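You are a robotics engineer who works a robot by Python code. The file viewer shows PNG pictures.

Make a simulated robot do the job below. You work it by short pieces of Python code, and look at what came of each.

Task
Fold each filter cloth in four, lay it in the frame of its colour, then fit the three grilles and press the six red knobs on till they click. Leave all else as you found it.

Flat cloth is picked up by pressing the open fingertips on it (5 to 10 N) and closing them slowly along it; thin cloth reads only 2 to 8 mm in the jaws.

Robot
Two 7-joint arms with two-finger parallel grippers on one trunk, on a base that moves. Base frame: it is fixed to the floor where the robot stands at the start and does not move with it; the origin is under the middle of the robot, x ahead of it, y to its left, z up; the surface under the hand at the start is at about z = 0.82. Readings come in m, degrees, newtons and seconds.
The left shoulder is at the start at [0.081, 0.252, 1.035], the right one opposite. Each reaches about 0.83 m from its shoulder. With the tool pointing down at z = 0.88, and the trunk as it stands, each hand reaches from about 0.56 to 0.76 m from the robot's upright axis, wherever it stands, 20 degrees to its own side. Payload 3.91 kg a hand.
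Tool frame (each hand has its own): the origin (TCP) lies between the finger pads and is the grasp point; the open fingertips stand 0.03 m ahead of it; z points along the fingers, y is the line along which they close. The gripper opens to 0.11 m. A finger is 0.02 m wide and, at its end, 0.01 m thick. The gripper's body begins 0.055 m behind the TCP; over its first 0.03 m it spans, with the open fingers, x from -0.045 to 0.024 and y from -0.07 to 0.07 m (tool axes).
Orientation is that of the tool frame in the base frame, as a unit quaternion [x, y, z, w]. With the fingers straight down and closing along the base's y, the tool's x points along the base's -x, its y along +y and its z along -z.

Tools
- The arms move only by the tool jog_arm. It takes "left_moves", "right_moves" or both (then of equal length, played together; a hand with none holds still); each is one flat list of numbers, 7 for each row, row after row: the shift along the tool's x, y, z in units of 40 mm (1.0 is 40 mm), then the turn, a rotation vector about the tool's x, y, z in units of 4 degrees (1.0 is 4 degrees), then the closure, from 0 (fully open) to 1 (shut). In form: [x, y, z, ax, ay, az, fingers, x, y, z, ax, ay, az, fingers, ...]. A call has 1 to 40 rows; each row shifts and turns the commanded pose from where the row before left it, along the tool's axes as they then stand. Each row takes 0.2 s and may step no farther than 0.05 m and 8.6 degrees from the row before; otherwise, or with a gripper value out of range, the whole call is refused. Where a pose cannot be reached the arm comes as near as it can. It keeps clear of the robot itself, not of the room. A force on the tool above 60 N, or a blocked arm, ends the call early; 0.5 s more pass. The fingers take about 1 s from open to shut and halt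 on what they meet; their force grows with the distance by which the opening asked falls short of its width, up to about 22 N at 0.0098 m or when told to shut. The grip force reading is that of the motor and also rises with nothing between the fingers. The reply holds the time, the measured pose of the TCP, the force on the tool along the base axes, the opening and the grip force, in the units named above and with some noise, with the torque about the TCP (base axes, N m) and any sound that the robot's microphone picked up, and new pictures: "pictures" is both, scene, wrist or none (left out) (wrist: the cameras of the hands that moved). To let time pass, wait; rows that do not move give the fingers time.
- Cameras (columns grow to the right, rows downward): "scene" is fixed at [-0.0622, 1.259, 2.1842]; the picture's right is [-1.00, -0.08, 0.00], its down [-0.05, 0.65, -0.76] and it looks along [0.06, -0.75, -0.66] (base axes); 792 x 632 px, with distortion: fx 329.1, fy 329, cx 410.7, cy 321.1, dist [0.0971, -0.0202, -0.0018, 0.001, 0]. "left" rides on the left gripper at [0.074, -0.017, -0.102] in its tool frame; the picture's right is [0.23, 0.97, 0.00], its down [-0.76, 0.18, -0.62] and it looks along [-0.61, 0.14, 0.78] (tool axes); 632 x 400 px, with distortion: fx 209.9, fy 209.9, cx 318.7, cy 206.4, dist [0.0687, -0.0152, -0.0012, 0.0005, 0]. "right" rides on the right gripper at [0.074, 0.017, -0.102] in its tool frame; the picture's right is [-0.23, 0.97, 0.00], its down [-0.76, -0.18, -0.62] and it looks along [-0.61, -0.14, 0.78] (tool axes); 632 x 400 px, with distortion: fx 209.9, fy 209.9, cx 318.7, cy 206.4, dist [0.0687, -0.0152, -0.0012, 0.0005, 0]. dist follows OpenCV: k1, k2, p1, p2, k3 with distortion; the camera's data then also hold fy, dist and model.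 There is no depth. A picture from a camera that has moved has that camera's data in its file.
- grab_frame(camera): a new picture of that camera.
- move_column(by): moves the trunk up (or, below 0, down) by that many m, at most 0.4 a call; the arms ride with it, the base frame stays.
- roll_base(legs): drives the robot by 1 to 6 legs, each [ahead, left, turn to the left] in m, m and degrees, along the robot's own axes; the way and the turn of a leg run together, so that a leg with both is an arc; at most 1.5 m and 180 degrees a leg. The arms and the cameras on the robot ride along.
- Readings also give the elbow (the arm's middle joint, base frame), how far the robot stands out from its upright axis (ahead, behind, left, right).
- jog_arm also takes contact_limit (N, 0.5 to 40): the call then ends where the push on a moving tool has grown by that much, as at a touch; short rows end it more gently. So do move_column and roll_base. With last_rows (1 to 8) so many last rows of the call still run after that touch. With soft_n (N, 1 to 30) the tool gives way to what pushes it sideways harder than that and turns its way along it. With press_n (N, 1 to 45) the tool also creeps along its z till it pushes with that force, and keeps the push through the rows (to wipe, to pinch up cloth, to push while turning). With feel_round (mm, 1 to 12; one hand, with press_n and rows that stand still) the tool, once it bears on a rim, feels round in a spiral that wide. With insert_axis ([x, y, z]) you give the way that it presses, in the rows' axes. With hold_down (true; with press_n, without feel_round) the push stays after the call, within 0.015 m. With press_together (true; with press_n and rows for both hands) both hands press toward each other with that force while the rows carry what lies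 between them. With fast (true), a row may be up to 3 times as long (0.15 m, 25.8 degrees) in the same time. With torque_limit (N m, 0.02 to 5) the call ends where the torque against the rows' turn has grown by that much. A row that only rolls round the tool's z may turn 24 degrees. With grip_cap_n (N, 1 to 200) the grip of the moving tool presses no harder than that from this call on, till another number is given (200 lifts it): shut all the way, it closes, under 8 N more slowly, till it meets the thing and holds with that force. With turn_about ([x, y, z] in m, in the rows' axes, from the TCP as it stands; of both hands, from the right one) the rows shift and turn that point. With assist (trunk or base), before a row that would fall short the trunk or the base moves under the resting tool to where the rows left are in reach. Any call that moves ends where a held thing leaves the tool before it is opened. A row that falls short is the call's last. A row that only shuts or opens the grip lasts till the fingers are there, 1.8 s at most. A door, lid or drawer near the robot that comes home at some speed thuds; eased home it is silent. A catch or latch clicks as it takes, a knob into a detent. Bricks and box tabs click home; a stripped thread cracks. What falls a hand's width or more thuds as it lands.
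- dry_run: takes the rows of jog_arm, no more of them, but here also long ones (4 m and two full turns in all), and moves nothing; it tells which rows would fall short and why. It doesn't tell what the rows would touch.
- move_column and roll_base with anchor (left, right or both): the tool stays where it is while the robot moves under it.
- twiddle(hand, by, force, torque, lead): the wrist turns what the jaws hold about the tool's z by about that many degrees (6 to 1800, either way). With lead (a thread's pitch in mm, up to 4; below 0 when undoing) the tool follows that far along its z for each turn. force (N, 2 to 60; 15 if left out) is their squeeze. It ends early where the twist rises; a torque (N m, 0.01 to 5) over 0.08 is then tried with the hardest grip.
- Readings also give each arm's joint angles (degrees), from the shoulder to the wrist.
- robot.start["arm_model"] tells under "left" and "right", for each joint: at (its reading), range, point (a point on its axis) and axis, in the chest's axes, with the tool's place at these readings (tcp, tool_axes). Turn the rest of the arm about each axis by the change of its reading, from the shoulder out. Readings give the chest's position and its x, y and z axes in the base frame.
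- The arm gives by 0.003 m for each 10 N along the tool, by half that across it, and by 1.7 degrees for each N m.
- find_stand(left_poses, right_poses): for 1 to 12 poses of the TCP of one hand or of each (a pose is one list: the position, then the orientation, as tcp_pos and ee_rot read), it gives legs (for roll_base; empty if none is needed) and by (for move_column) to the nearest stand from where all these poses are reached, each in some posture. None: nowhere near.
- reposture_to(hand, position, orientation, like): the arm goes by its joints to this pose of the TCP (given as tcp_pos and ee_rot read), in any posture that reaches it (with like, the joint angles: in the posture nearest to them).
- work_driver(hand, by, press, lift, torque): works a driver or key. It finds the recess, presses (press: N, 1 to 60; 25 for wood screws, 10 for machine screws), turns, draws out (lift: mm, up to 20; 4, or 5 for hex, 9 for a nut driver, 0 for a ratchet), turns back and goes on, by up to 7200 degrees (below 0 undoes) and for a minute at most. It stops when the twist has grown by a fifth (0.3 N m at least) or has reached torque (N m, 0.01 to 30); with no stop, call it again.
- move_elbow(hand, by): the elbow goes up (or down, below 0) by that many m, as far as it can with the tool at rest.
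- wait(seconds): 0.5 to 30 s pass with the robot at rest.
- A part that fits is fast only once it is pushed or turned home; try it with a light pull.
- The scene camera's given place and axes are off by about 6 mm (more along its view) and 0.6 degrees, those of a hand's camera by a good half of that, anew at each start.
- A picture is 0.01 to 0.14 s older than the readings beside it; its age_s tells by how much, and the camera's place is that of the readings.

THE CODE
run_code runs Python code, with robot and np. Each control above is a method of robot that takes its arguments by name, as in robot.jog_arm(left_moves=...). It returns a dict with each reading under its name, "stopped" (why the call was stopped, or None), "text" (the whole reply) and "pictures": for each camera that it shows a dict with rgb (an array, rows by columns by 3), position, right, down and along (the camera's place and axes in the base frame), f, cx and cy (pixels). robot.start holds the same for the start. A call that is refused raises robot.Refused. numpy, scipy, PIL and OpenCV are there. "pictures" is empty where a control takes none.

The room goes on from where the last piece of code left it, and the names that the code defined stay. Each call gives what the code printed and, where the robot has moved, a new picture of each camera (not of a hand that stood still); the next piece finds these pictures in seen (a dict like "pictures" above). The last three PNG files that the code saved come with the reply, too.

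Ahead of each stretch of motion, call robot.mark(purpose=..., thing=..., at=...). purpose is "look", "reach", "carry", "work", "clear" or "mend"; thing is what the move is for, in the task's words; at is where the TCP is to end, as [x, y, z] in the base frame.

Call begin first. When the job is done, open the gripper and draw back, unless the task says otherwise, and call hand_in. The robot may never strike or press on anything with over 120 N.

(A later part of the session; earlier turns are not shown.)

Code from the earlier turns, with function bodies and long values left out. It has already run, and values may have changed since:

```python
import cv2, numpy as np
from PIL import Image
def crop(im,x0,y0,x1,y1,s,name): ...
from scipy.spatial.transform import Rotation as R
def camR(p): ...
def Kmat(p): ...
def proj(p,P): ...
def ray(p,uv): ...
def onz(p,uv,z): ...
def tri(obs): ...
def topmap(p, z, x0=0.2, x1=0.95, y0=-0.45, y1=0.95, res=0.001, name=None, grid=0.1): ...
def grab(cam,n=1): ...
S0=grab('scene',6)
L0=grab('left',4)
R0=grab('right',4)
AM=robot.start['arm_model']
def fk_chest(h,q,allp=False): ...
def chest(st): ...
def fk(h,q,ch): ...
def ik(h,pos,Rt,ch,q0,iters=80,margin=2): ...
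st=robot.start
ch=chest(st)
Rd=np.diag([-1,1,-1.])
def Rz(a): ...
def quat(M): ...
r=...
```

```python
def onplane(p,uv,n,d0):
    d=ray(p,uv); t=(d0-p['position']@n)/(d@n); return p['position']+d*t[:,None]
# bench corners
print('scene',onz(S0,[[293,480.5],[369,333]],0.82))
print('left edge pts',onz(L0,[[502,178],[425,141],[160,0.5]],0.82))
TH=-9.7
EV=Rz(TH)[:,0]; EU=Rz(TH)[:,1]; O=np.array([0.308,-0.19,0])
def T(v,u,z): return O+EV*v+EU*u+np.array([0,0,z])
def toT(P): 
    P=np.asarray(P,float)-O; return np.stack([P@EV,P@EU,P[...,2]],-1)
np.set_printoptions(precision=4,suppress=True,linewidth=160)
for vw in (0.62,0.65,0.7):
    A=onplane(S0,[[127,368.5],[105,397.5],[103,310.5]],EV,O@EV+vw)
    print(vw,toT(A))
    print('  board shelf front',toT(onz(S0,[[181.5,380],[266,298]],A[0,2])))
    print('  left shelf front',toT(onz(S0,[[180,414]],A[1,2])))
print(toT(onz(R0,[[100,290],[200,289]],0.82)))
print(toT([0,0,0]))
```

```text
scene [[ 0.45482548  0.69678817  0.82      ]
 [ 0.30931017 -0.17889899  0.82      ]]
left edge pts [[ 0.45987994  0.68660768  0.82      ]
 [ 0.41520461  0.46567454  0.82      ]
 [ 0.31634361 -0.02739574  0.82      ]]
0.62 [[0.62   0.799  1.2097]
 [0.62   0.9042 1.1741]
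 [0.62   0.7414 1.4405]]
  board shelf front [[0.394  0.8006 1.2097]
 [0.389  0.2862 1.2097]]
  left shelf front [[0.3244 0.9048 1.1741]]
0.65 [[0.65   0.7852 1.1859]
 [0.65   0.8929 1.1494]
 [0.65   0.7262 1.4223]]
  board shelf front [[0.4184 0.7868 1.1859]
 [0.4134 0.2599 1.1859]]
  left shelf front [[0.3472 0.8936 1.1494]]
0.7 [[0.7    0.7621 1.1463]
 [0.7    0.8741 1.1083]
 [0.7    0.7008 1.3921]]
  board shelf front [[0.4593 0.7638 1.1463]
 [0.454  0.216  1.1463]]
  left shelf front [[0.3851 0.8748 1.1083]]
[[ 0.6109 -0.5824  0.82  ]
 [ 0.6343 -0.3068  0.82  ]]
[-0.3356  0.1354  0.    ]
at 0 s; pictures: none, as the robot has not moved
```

```python
from scipy.interpolate import PchipInterpolator, CubicSpline
from scipy.spatial.transform import Slerp, RotationSpline
ST=dict(robot.start); GR={'left':0.0,'right':0.0}
def upd(r,show=True):
    global ST
    ST={**ST,**{k:v for k,v in r.items() if k!='pictures'}}
    if show:
        print('t',r.get('t'),'stopped:',r.get('stopped'))
        for h in('left','right'):
            p,M=pose(h)
            print(' ',h,'vuz',toT(p),'zdir',dirT(M[:,2]).round(2),'F',ST[h+'_force'],'open',ST[h+'_opening'],'gf',ST[h+'_grasp_force'],'q',np.round(ST[h+'_joint angles']).astype(int))
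        for ln in r['text'].split('\n'):
            if not any(ln.startswith(k) for k in('t:','left_','right_','trunk travel','robot x','stands out','chest ')): print('  |',ln)
    return r
def dirT(d): return np.array([d@EV,d@EU,d[2]])
def pose(h): return np.array(ST[h+'_tcp_pos'],float),R.from_quat(ST[h+'_ee_rot']).as_matrix()
def ori(yaw=0,pitch=0,roll=0):
    # bench axes: yaw about z; pitch>0 fingers point forward(away); roll>0 fingers point left
    return Rz(TH+yaw)@R.from_euler('x',roll,degrees=True).as_matrix()@R.from_euler('y',-pitch,degrees=True).as_matrix()@Rd
def clo(w): return float(np.clip(1-w/0.11,0,1))
def rows_of(h,poses):
    p,M=pose(h); out=[]
    for (p2,M2,g) in poses:
        d=M.T@(p2-p)/0.04; a=np.degrees(R.from_matrix(M.T@M2).as_rotvec())/4
        out+=list(d)+list(a)+[g]; p,M=p2,M2
    return [float(x) for x in out]
def plan(keys,v=0.035,w=6.5,nmin=2,ease=True):
    # keys: {hand:[(pos,R,closure),...]} same length; smooth path through them
    hs=list(keys); K={}
    for h in hs:
        p,M=pose(h); L=[(p,M,GR[h])]
        for k in keys[h]:
            k=list(k)+[None]*(3-len(k))
            L.append((L[-1][0] if k[0] is None else np.array(k[0],float),L[-1][1] if k[1] is None else k[1],L[-1][2] if k[2] is None else k[2]))
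        K[h]=L
    n=len(K[hs[0]]); vs=np.broadcast_to(v,(n-1,))
    dt=[max([max(np.linalg.norm(K[h][i+1][0]-K[h][i][0])/vs[i],np.degrees(R.from_matrix(K[h][i][1].T@K[h][i+1][1]).magnitude())/w) for h in hs]+[0.3]) for i in range(n-1)]
    ts=np.r_[0,np.cumsum(dt)]
    N=max(nmin,int(np.ceil(ts[-1]+(1.5 if ease else 0))))
    while True:
        wt=np.ones(N)
        if ease and N>=3:
            wt[0]=0.5; wt[-1]=0.35
            if N>=5: wt[-2]=0.75; wt[1]=0.9
        s=np.clip(np.cumsum(wt)/wt.sum()*ts[-1],0,ts[-1]); out={}; ok=True
        for h in hs:
            Pp=PchipInterpolator(ts,np.array([toT(k[0]) for k in K[h]]))(s)
            Ms=Slerp(ts,R.from_matrix([k[1] for k in K[h]]))(s).as_matrix()
            G=np.interp(s,ts,[k[2] for k in K[h]])
            out[h]=[(T(*Pp[i]),Ms[i],float(G[i])) for i in range(N)]
            rw=np.array(rows_of(h,out[h])).reshape(-1,7)
            if np.linalg.norm(rw[:,:3],axis=1).max()>1.22 or np.linalg.norm(rw[:,3:6],axis=1).max()>2.1: ok=False
        if ok: return out
        N+=1
PIC={}
def run(pl,pictures='both',show=True,**kw):
    N=len(next(iter(pl.values()))); rw={h:rows_of(h,pl[h]) for h in pl}
    for i in range(0,N,40):
        r=robot.jog_arm(pictures=pictures,**{h+'_moves':rw[h][7*i:7*(i+40)] for h in pl},**kw)
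        if r['stopped']: break
    for h in pl: GR[h]=pl[h][-1][2]
    PIC.update(r['pictures']); return upd(r,show)
def dry(pl):
    r=robot.dry_run(**{h+'_moves':rows_of(h,pl[h][:40]) for h in pl}); print('dry',len(next(iter(pl.values()))),'rows:',r['text']); return r
def go(left=None,right=None,v=0.035,w=6.5,check=False,**kw):
    pl=plan({h:k for h,k in(('left',left),('right',right)) if k},v,w)
    if check: return dry(pl)
    return run(pl,**kw)
def base_to(v,u,hd=0,**kw):
    x,y,a=ST['robot x, y, heading']; d=T(v,u,0)[:2]-[x,y]; dth=TH+hd-a
    l=(Rz(-(a+dth/2))[:2,:2]@d)/np.sinc(dth/360)
    r=robot.roll_base(legs=[[float(l[0]),float(l[1]),float(dth)]],**kw); PIC.update(r['pictures']); upd(r)
    x,y,a=ST['robot x, y, heading']; print('base',toT([x,y,0]),a-TH); return r
def tmap(p,z=0.82,v0=-0.05,v1=0.45,u0=-0.1,u1=0.6,res=0.0005,name=None,grid=0.05,gain=1.0,pts=None):
    vs=np.arange(v1,v0,-res); us=np.arange(u1,u0,-res)
    V,U=np.meshgrid(vs,us,indexing='ij')
    W=O+V[...,None]*EV+U[...,None]*EU+np.array([0,0,z])
    uv=proj(p,W).astype(np.float32)
    o=cv2.remap(np.ascontiguousarray(p['rgb']),uv[...,0],uv[...,1],cv2.INTER_CUBIC)
    raw=o.copy(); o=np.clip(o*float(gain),0,255).astype(np.uint8)
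    if grid:
        ov=o.copy()
        gvs=np.arange(np.ceil(v0/grid)*grid,v1,grid); gus=np.arange(np.ceil(u0/grid)*grid,u1,grid)
        for g in gvs: r=int(round((v1-g)/res)); cv2.line(ov,(0,r),(o.shape[1],r),(255,255,255),1)
        for g in gus: c=int(round((u1-g)/res)); cv2.line(ov,(c,0),(c,o.shape[0]),(255,255,255),1)
        o=cv2.addWeighted(o,0.75,ov,0.25,0)
        for g in gvs: cv2.putText(o,'%.2f'%g,(2,int(round((v1-g)/res))-2),0,0.45,(255,0,255),1)
        for g in gus: cv2.putText(o,'%.2f'%g,(int(round((u1-g)/res))+2,12),0,0.45,(255,0,255),1)
    if pts is not None:
        for q in pts: cv2.circle(o,(int(round((u1-q[1])/res)),int(round((v1-q[0])/res))),4,(0,255,0),1)
    if name: Image.fromarray(o).save(name)
    return raw if name else o
robot.mark(purpose='reach',thing='red knob standing in the folding space',at=[0.42,0.24,1.16])
base_to(-0.31,0.22)
L1=grab('left',3);R1=grab('right',3)
tmap(L1,name='a.png',u1=0.95,res=0.0008); tmap(R1,name='b.png')
```

```text
t 1.7 stopped: None
  left vuz [0.0585 0.4428 1.1626] zdir [-0.  0. -1.] F [0.0, -0.3, 0.2] open 0.1102 gf 0.1 q [ 164   46  -80  107  132 -116   73]
  right vuz [0.1406 0.0861 1.068 ] zdir [ 0.01  0.   -1.  ] F [-0.1, -0.3, 0.5] open 0.1102 gf 0.1 q [ 137   31  -67  103  -71  115 -101]
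base [-0.3145  0.2214  0.    ] -0.40000000000000036
at 2 s; pictures: scene, right, left, a.png, b.png
```

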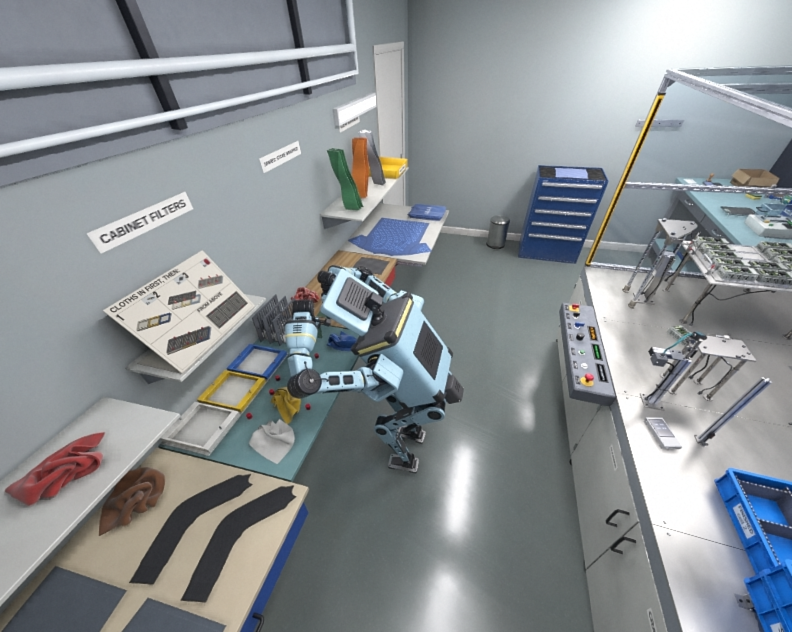

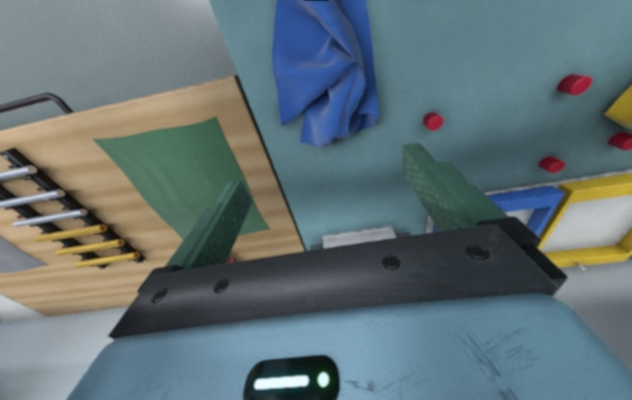

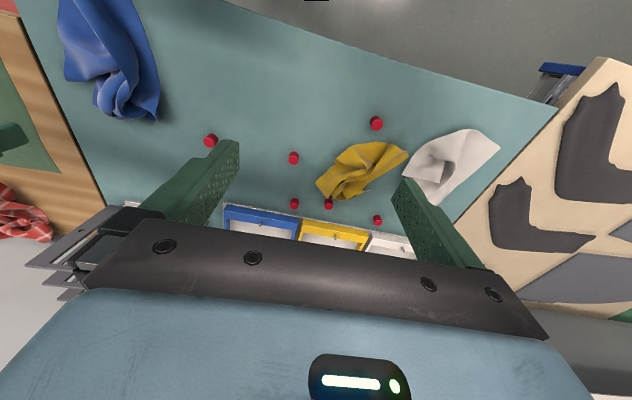

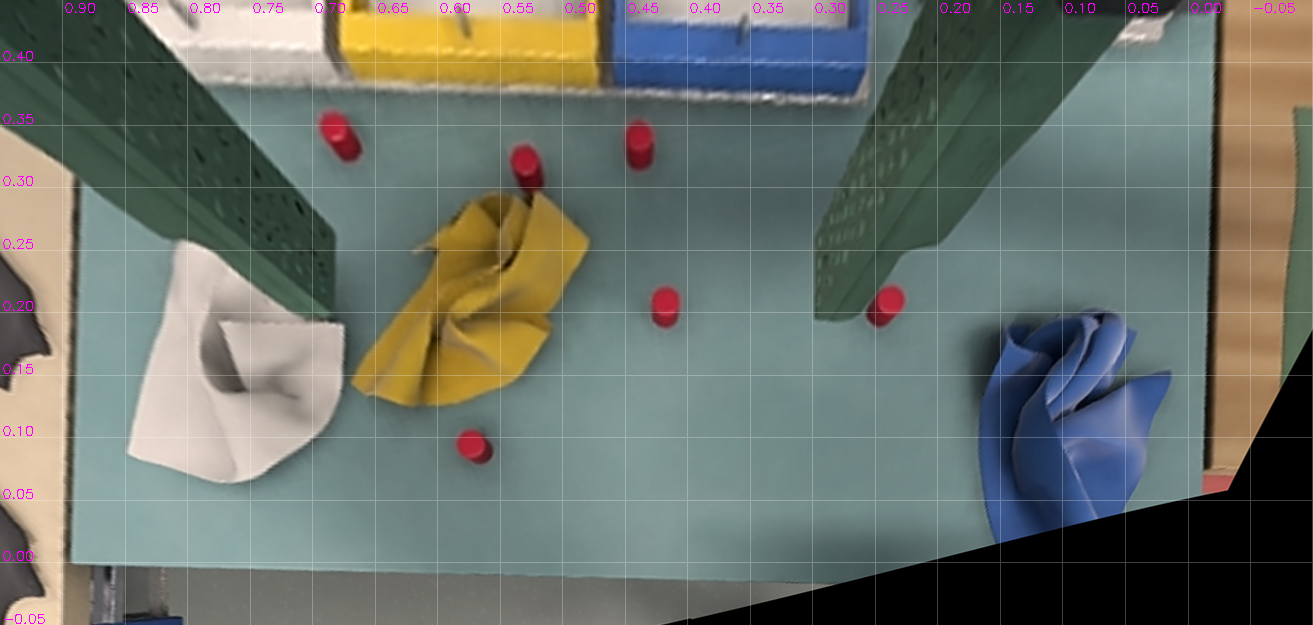

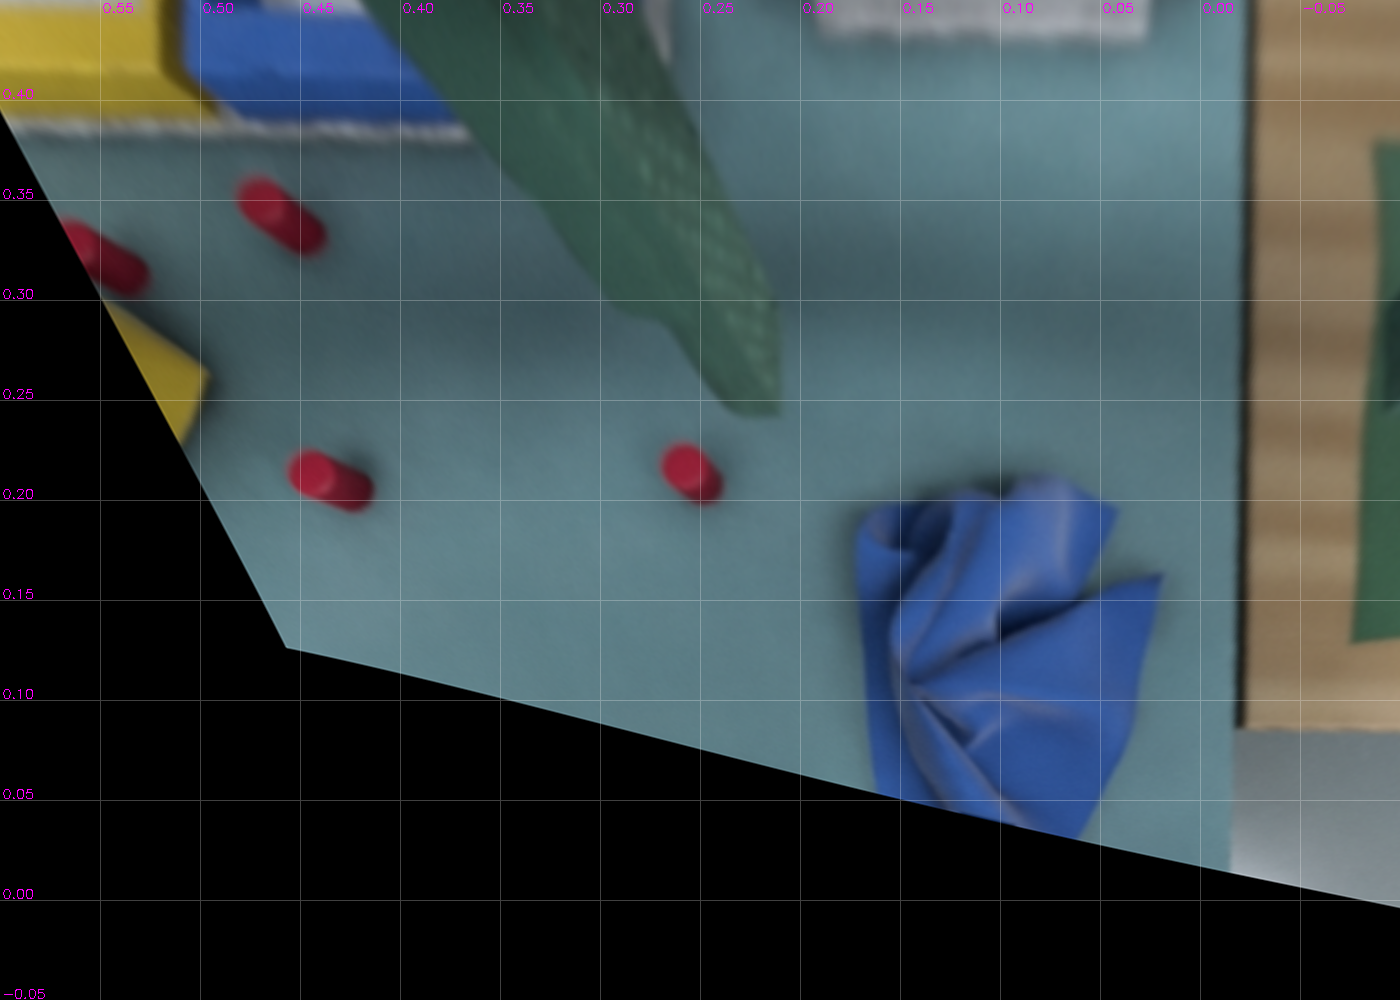

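```python
O=T(-0.018,-0.013,0); TH=-11.0; EV=Rz(TH)[:,0]; EU=Rz(TH)[:,1]
def redblobs(p,minA=15):
    im=p['rgb'].astype(int); m=((im[...,0]>1.9*im[...,1])&(im[...,0]>1.5*im[...,2])&(im[...,0]>50)).astype(np.uint8)
    n,lab,stt,c=cv2.connectedComponentsWithStats(m)
    return [(c[i],stt[i,4]) for i in range(1,n) if stt[i,4]>=minA]
KN0=np.array([[0.225,0.26],[0.22,0.435],[0.115,0.575],[0.35,0.445],[0.33,0.54],[0.355,0.68]])
for k in KN0:
    obs=[]
    for p in (L0,L1,R0,R1):
        uv=proj(p,T(k[0],k[1],0.831)); bl=redblobs(p)
        b=min(bl,key=lambda b:np.linalg.norm(b[0]-uv))
        if np.linalg.norm(b[0]-uv)<12 and not(k[1]<0.3 and (p is L0 or p is R0)): obs.append((p,b[0]))
    X,e=tri(obs); print(toT(X),len(obs),e, [toT(onz(p,uv,0.831))[0,:2] for p,uv in obs])
Mk=ori(0,15)
def tip(v,u,z,M,d=0.03): return T(v,u,z)-M[:,2]*d
go(left=[(tip(0.21,0.435,0.9,Mk),Mk,clo(0.05)),(tip(0.21,0.435,0.83,Mk),),(tip(0.21,0.435,0.92,Mk),),(tip(0.35,0.77,0.9,Mk),),(tip(0.35,0.77,0.83,Mk),)],check=True)
```

```text
[0.2146 0.2651 0.8345] 2 [array([0. , 2.1]), array([-0.4, -2.8])] [array([0.2118, 0.264 ]), array([0.2203, 0.2678])]
[0.206  0.4354 0.8371] 3 [array([0.1, 1. ]), array([-0.3,  0.6]), array([-0.1, -2.5])] [array([0.2074, 0.4349]), array([0.2074, 0.4358]), array([0.2124, 0.4442])]
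[0.0962 0.5835 0.8276] 2 [array([ 0.3, -0. ]), array([-0.4,  0.1])] [array([0.0952, 0.5813]), array([0.095, 0.583])]
[0.3345 0.4586 0.8287] 2 [array([ 0.2, -0.1]), array([-0.2,  0.1])] [array([0.3328, 0.4579]), array([0.3323, 0.459 ])]
[0.3119 0.5459 0.8318] 2 [array([ 0.2, -0. ]), array([-0.2,  0.1])] [array([0.3129, 0.5458]), array([0.3122, 0.5465])]
[0.3342 0.6914 0.8316] 2 [array([ 0.2, -0. ]), array([-0.2,  0. ])] [array([0.335 , 0.6912]), array([0.3344, 0.6924])]
dry 28 rows: every row is in reach
at 2 s; pictures: scene
```

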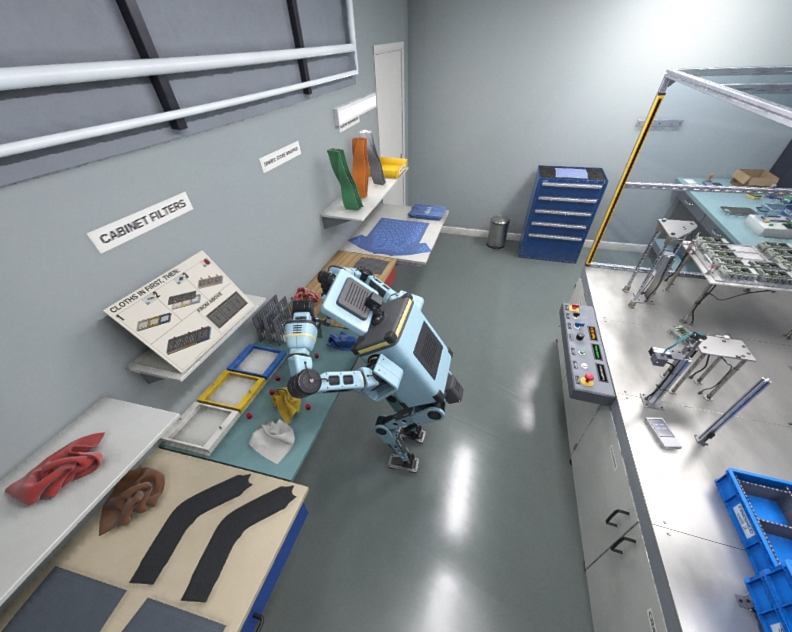

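```python
LOG=[L0,L1,R0,R1]
def mark(purpose,thing,P): robot.mark(purpose=purpose,thing=thing,at=[float(x) for x in P])
mark('reach','red knob standing in the folding space',tip(0.208,0.436,0.828,Mk))
go(left=[(tip(0.19,0.438,0.95,Mk),Mk,clo(0.06)),(tip(0.208,0.436,0.865,Mk),Mk,clo(0.05))])
L2=grab('left',2);LOG.append(L2)
p,M=pose('left'); print(toT(p+0.03*M[:,2]))
print([(toT(onz(L2,b[0],0.831))[0],b[1]) for b in redblobs(L2)])
crop(L2['rgb'],200,60,440,260,4,'a.png')
```

```text
t 4.4 stopped: None
  left vuz [0.2001 0.4362 0.8939] zdir [ 0.25  0.   -0.97] F [0.3, 0.2, 0.2] open 0.051 gf 0.0 q [136  48 -97 119  84 -83  70]
  right vuz [0.1562 0.1026 1.0683] zdir [ 0.01  0.   -1.  ] F [0.2, -0.1, 0.1] open 0.1102 gf 0.0 q [ 137   31  -67  103  -71  115 -101]
  | left joints allow a turn about the tool's z of: [240.0, -100.0]
[0.2077 0.4363 0.8649]
[(array([0.2158, 0.26  , 0.831 ]), np.int32(2142)), (array([0.2778, 0.4343, 0.831 ]), np.int32(474)), (array([0.3371, 0.46  , 0.831 ]), np.int32(337)), (array([0.3371, 0.6986, 0.831 ]), np.int32(355))]
at 4 s; pictures: scene, left, a.png
```

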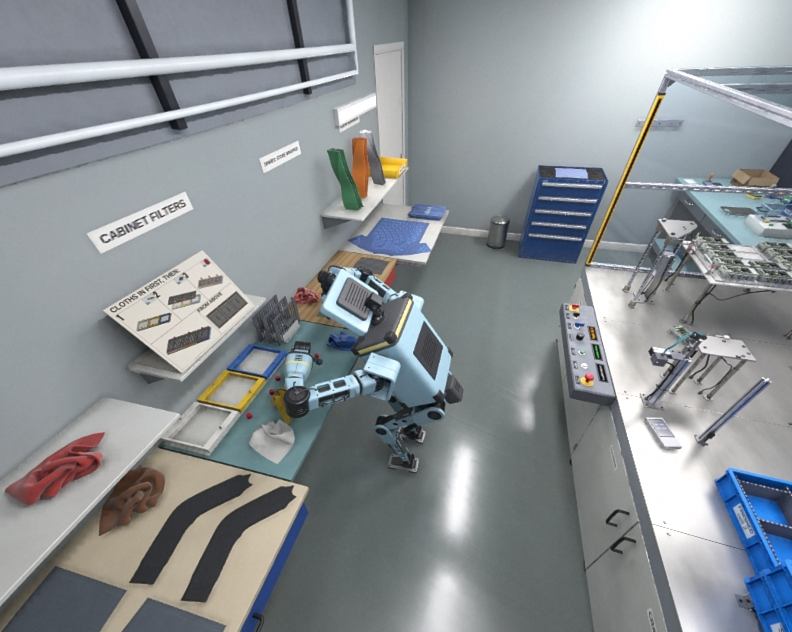

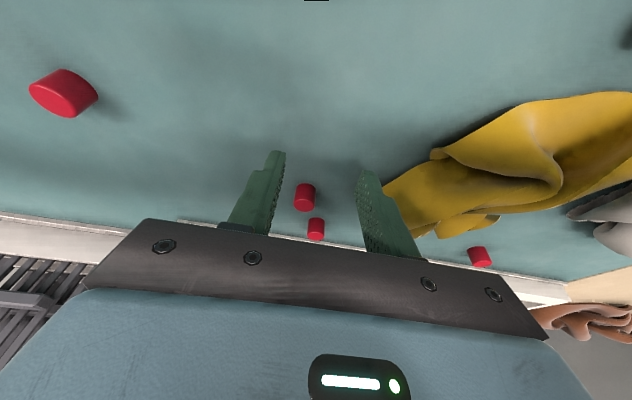

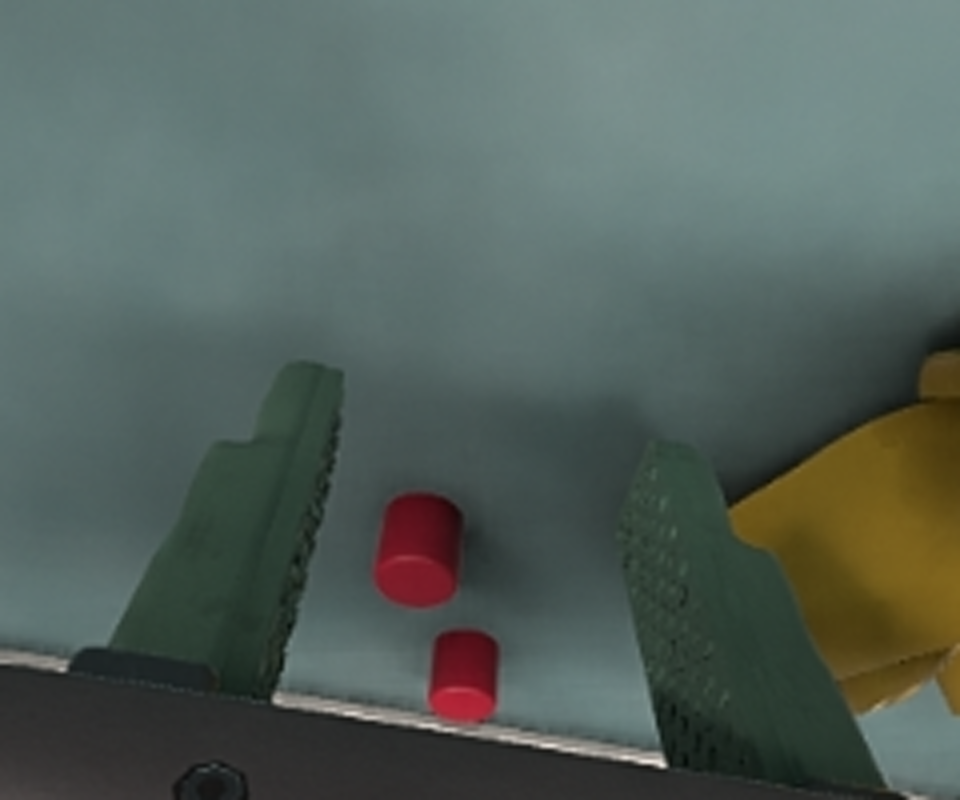

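```python
R2=grab('right',3)
print([(toT(onz(R2,b[0],0.831))[0],b[1]) for b in redblobs(R2)])
Image.fromarray(np.vstack([R1['rgb'],R2['rgb']])).save('a.png')
```

```text
[(array([0.2203, 0.2677, 0.831 ]), np.int32(241)), (array([0.2815, 0.443 , 0.831 ]), np.int32(342)), (array([0.3191, 0.5551, 0.831 ]), np.int32(251)), (array([0.3399, 0.4688, 0.831 ]), np.int32(271))]
at 4 s; pictures: a.png
```

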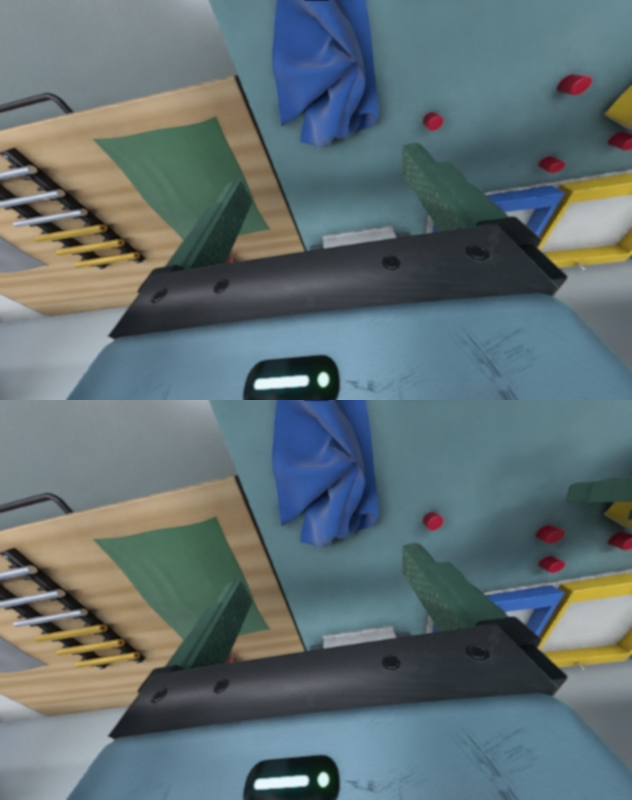

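```python
mark('reach','red knob standing in the folding space',tip(0.215,0.262,0.828,Mk))
go(left=[(tip(0.21,0.35,0.878,Mk),),(tip(0.215,0.262,0.86,Mk),Mk,clo(0.05))])
L3=grab('left',2);LOG.append(L3)
p,M=pose('left'); print(toT(p+0.03*M[:,2]))
print([(toT(onz(L3,b[0],0.831))[0],b[1]) for b in redblobs(L3)])
```

```text
t 6.2 stopped: None
  left vuz [0.2064 0.2618 0.889 ] zdir [ 0.26 -0.   -0.96] F [0.4, -0.1, -0.1] open 0.051 gf 0.0 q [136  18 -96 105  85 -84  86]
  right vuz [0.1561 0.1028 1.0681] zdir [ 0.01  0.   -1.  ] F [-0.1, -0.1, 0.4] open 0.1102 gf 0.0 q [ 138   30  -67  102  -70  116 -101]
  | left joints allow a turn about the tool's z of: [250.0, -90.0]
[0.2143 0.2617 0.8601]
[(array([0.2149, 0.2641, 0.831 ]), np.int32(920)), (array([0.3216, 0.4554, 0.831 ]), np.int32(613)), (array([ 0.5781, -0.1847,  0.831 ]), np.int32(406)), (array([0.3147, 0.5556, 0.831 ]), np.int32(471)), (array([ 0.6045, -0.2272,  0.831 ]), np.int32(103)), (array([ 0.6925, -0.2867,  0.831 ]), np.int32(229)), (array([0.336 , 0.7067, 0.831 ]), np.int32(441))]
at 6 s; pictures: scene, left
```

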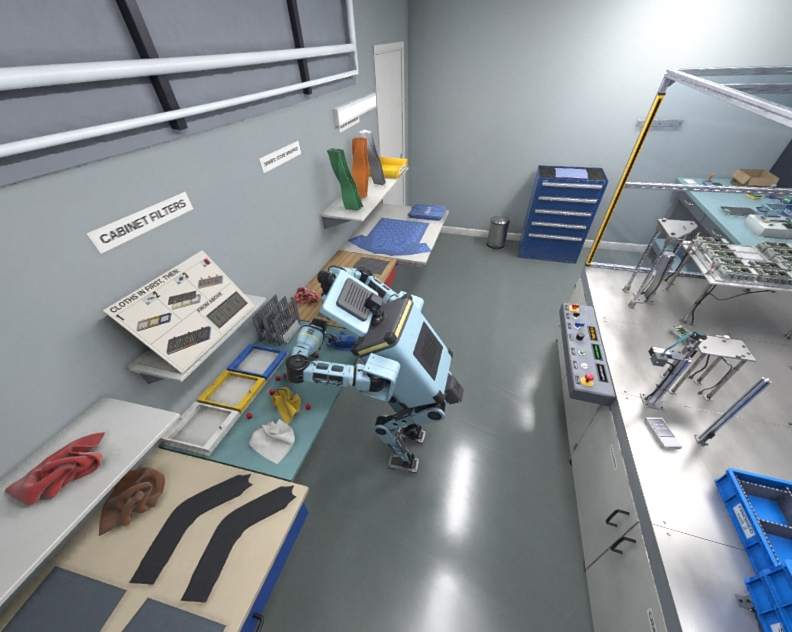

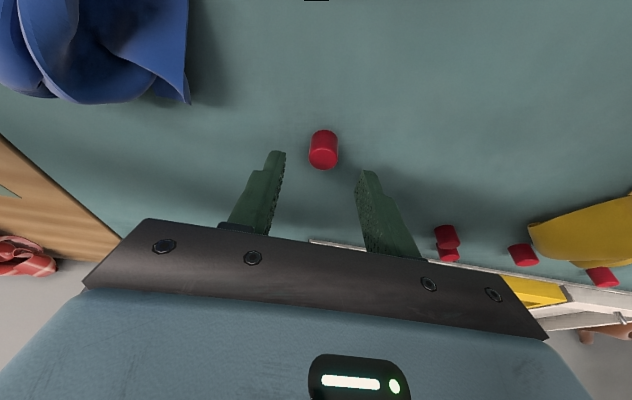

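```python
def grip(left=None,right=None,n=1,pictures='none',show=True,**kw):
    mv={}
    for h,g in(('left',left),('right',right)):
        if g is not None:
            mv[h+'_moves']=[x for i in range(n) for x in [0,0,0,0,0,0,float(GR[h]+(g-GR[h])*(i+1)/n)]]; GR[h]=g
    r=robot.jog_arm(pictures=pictures,**mv,**kw); PIC.update(r['pictures']); return upd(r,show)
pl=plan({'left':[(tip(0.2165,0.2635,0.829,Mk),Mk,clo(0.04))]},v=0.02); pl['left'].append((pl['left'][-1][0],Mk,1.0))
run(pl,pictures='wrist')
L4=grab('left',2);LOG.append(L4); Image.fromarray(L4['rgb']).save('a.png')
if 0.012<ST['left_opening']<0.03:
    mark('carry','red knob, out of the folding space',tip(0.342,0.62,0.829,Mk))
    go(left=[(tip(0.225,0.28,0.885,Mk),),(tip(0.30,0.50,0.905,Mk),),(tip(0.342,0.615,0.875,Mk),),(tip(0.342,0.62,0.836,Mk),)])
```

```text
t 7.8 stopped: None
  left vuz [0.2087 0.2635 0.8579] zdir [ 0.26 -0.   -0.97] F [-0.1, -0.3, -0.1] open 0.0211 gf 22.6 q [132  18 -97 105  81 -82  86]
  right vuz [0.1562 0.1027 1.0681] zdir [ 0.01  0.   -1.  ] F [0.2, -0.2, 0.4] open 0.1102 gf 0.1 q [ 138   30  -67  102  -70  116 -101]
  | left joints allow a turn about the tool's z of: [250.0, -100.0]
t 11.2 stopped: None
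  left vuz [0.3349 0.6202 0.8646] zdir [ 0.26  0.   -0.97] F [0.0, 0.1, 0.0] open 0.0211 gf 21.5 q [130  53 -96  81  86 -76  28]
  right vuz [0.1562 0.1027 1.0681] zdir [ 0.01  0.   -1.  ] F [-0.1, 0.2, -0.1] open 0.1102 gf 0.0 q [ 138   30  -67  102  -70  116 -101]
  | left joints allow a turn about the tool's z of: [200.0, -140.0]
at 11 s; pictures: scene, left, a.png
```

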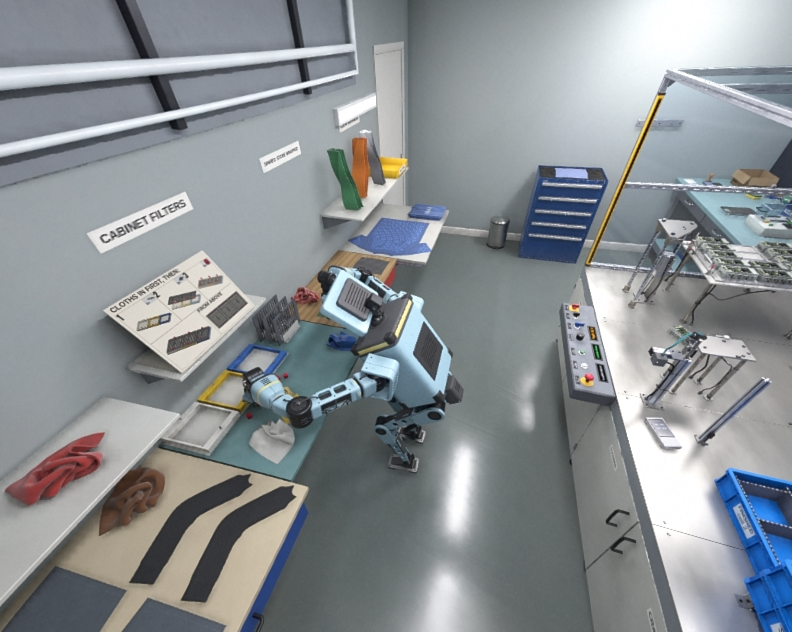

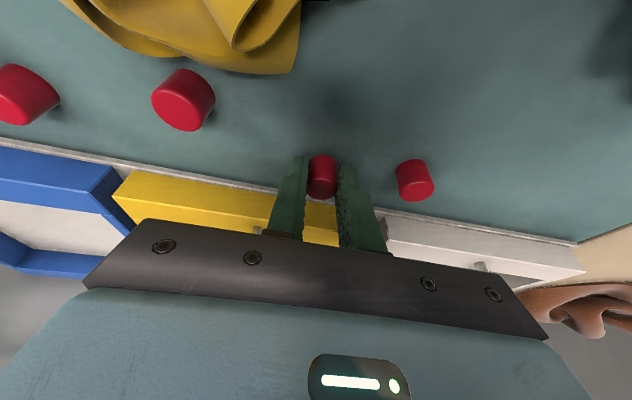

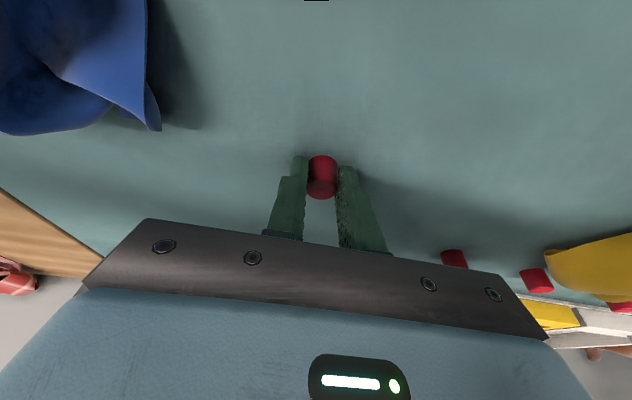

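```python
go(left=[(tip(0.342,0.62,0.827,Mk),)],v=0.008,contact_limit=3,pictures='none')
mark('clear','red knob',tip(0.33,0.62,0.88,Mk))
grip(left=clo(0.042),show=False)
M1=ori(-25,0,-15)
mark('reach','blue filter cloth',tip(0.10,0.27,0.96,M1))
go(left=[(tip(0.332,0.62,0.88,Mk),),(tip(0.22,0.46,0.95,ori(-10,8,-5)),ori(-10,8,-5)),(tip(0.10,0.27,0.96,M1),M1,clo(0.05))])
L5=grab('left',3);LOG.append(L5)
crop(L5['rgb'],60,0,400,250,4,'a.png')
tmap(L5,z=0.83,v0=-0.05,v1=0.3,u0=-0.05,u1=0.3,res=0.0004,name='b.png',gain=1.3)
```

```text
t 12.0 stopped: None
  left vuz [0.3348 0.6195 0.8583] zdir [ 0.26  0.01 -0.97] F [0.5, 0.7, 2.3] open 0.0211 gf 21.9 q [129  53 -96  82  86 -76  29]
  right vuz [0.1561 0.1027 1.0681] zdir [ 0.01  0.   -1.  ] F [0.0, 0.2, 0.0] open 0.1102 gf 0.1 q [ 138   30  -67  102  -70  116 -101]
  | left joints allow a turn about the tool's z of: [200.0, -140.0]
t 16.5 stopped: None
  left vuz [0.1003 0.2789 0.9892] zdir [-0.11 -0.23 -0.97] F [0.1, 0.0, -0.1] open 0.049 gf 0.0 q [142  29 -84 113 117 -84  60]
  right vuz [0.1562 0.1028 1.0681] zdir [ 0.01  0.   -1.  ] F [-0.2, -0.1, 0.0] open 0.1102 gf 0.0 q [ 138   30  -67  102  -70  116 -101]
  | left joints allow a turn about the tool's z of: [240.0, -130.0]
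at 16 s; pictures: scene, left, a.png, b.png
```

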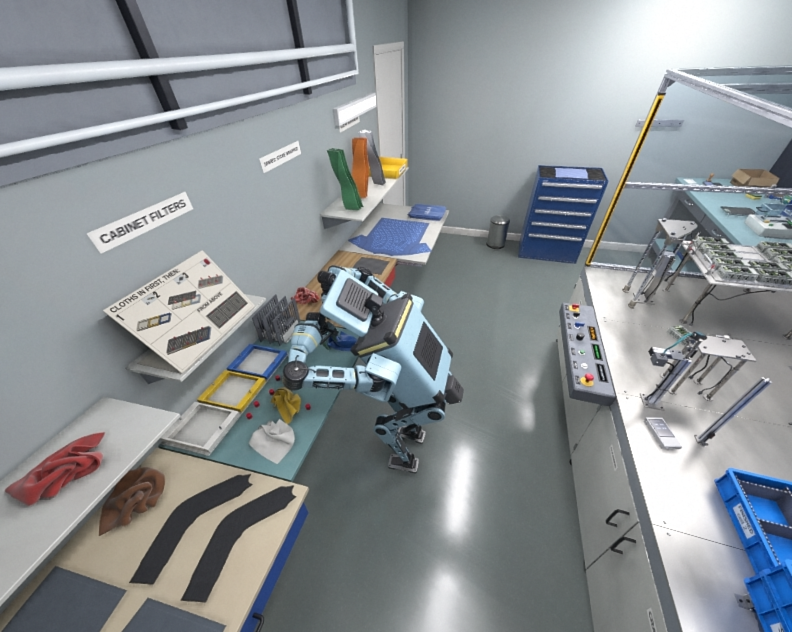

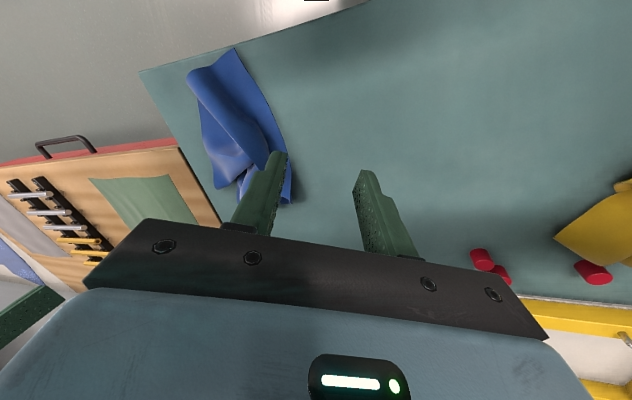

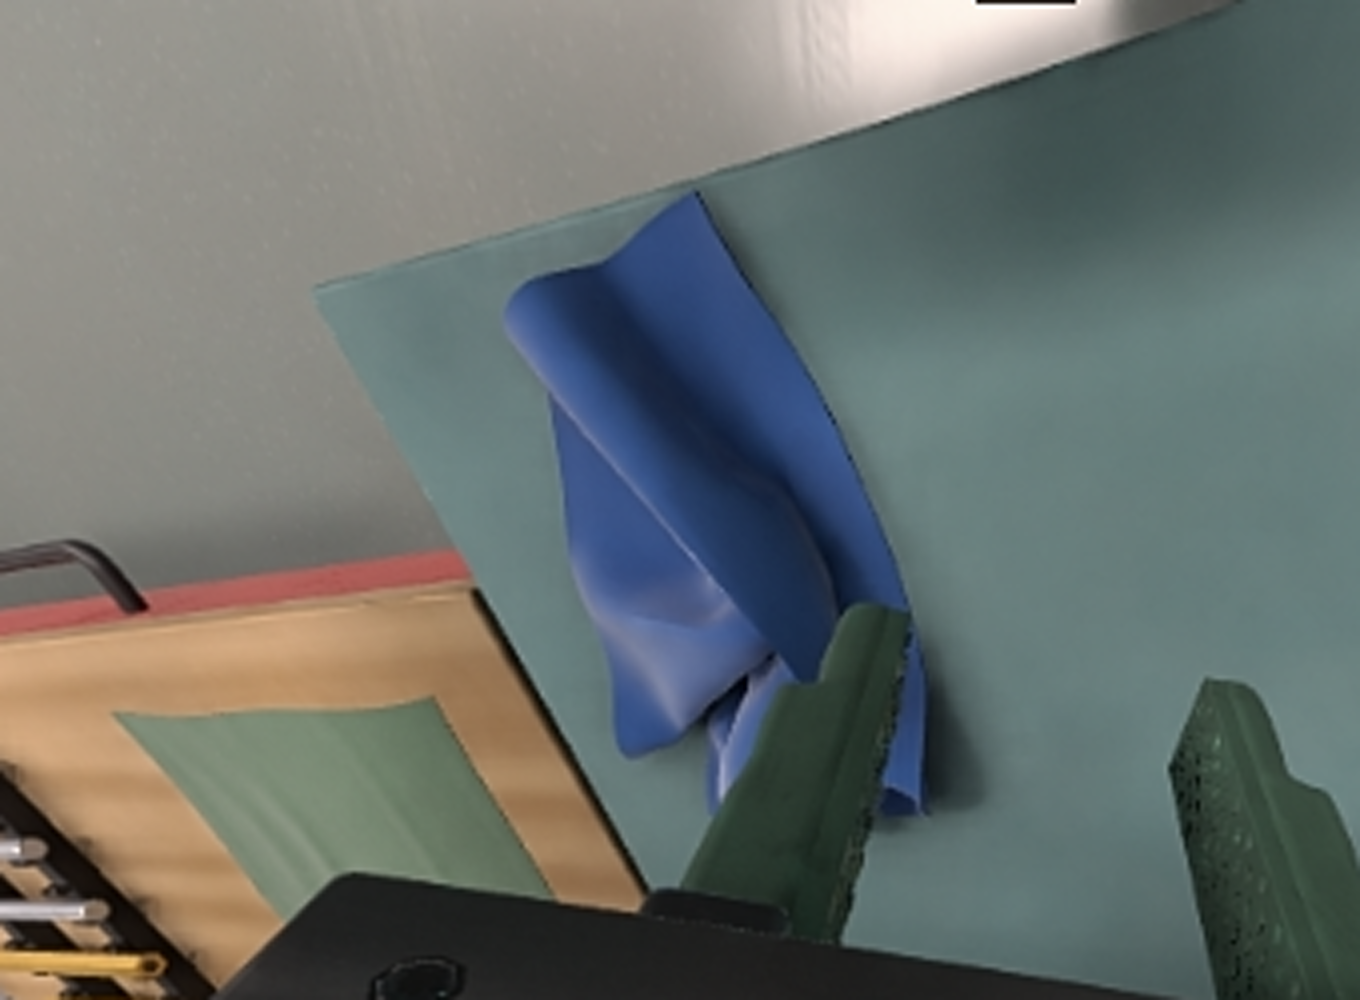

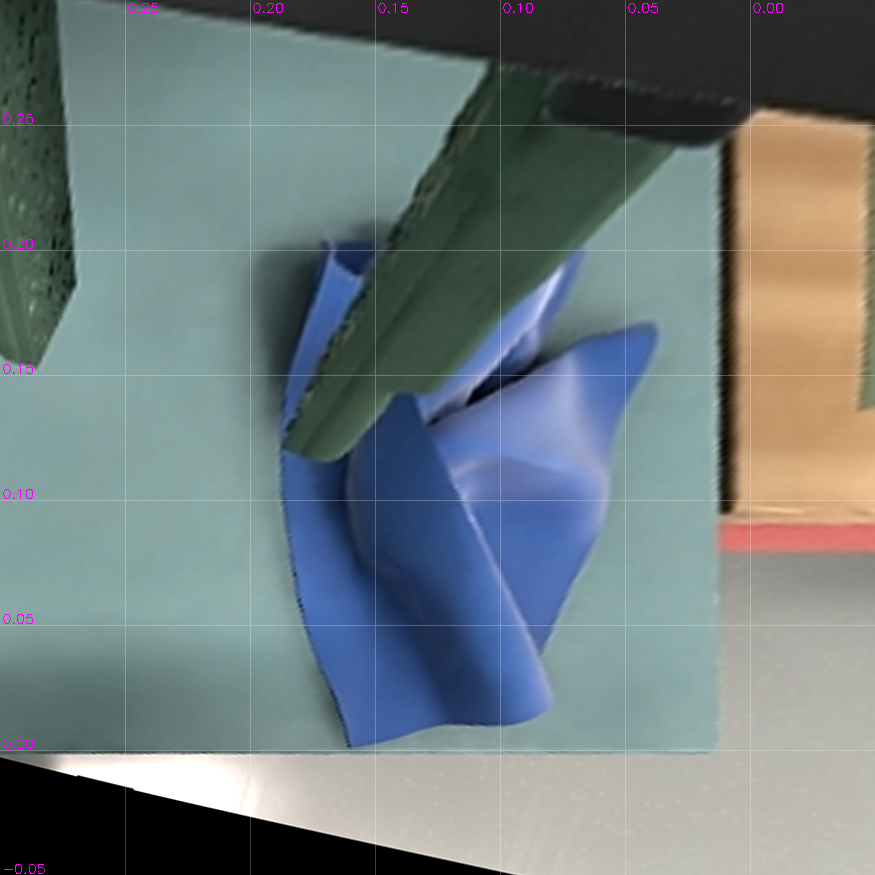

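```python
def cropg(im,x0,y0,x1,y1,s,g=1.0):
    c=cv2.resize(np.ascontiguousarray(im[y0:y1,x0:x1]),None,fx=s,fy=s,interpolation=cv2.INTER_CUBIC)
    return np.clip(255*(c/255.)**(1/g),0,255).astype(np.uint8)
def save(n,*ims,ax=1):
    m=max(i.shape[1-ax] for i in ims)
    ims=[np.pad(i,((0,m-i.shape[0]),(0,4),(0,0)) if ax==1 else ((0,4),(0,m-i.shape[1]),(0,0))) for i in ims]
    Image.fromarray(np.concatenate(ims,ax)).save(n)
save('a.png',cropg(L0['rgb'],55,0,185,140,6,1.4),cropg(L1['rgb'],45,0,175,140,6,1.4))
save('b.png',cropg(L3['rgb'],0,0,210,140,4,1.6),cropg(L4['rgb'],0,0,180,140,4,1.6))
save('c.png',cropg(R0['rgb'],270,0,400,160,5,1.4),cropg(R2['rgb'],260,0,390,160,5,1.4))
```

```text
at 16 s; pictures: a.png, b.png, c.png
```

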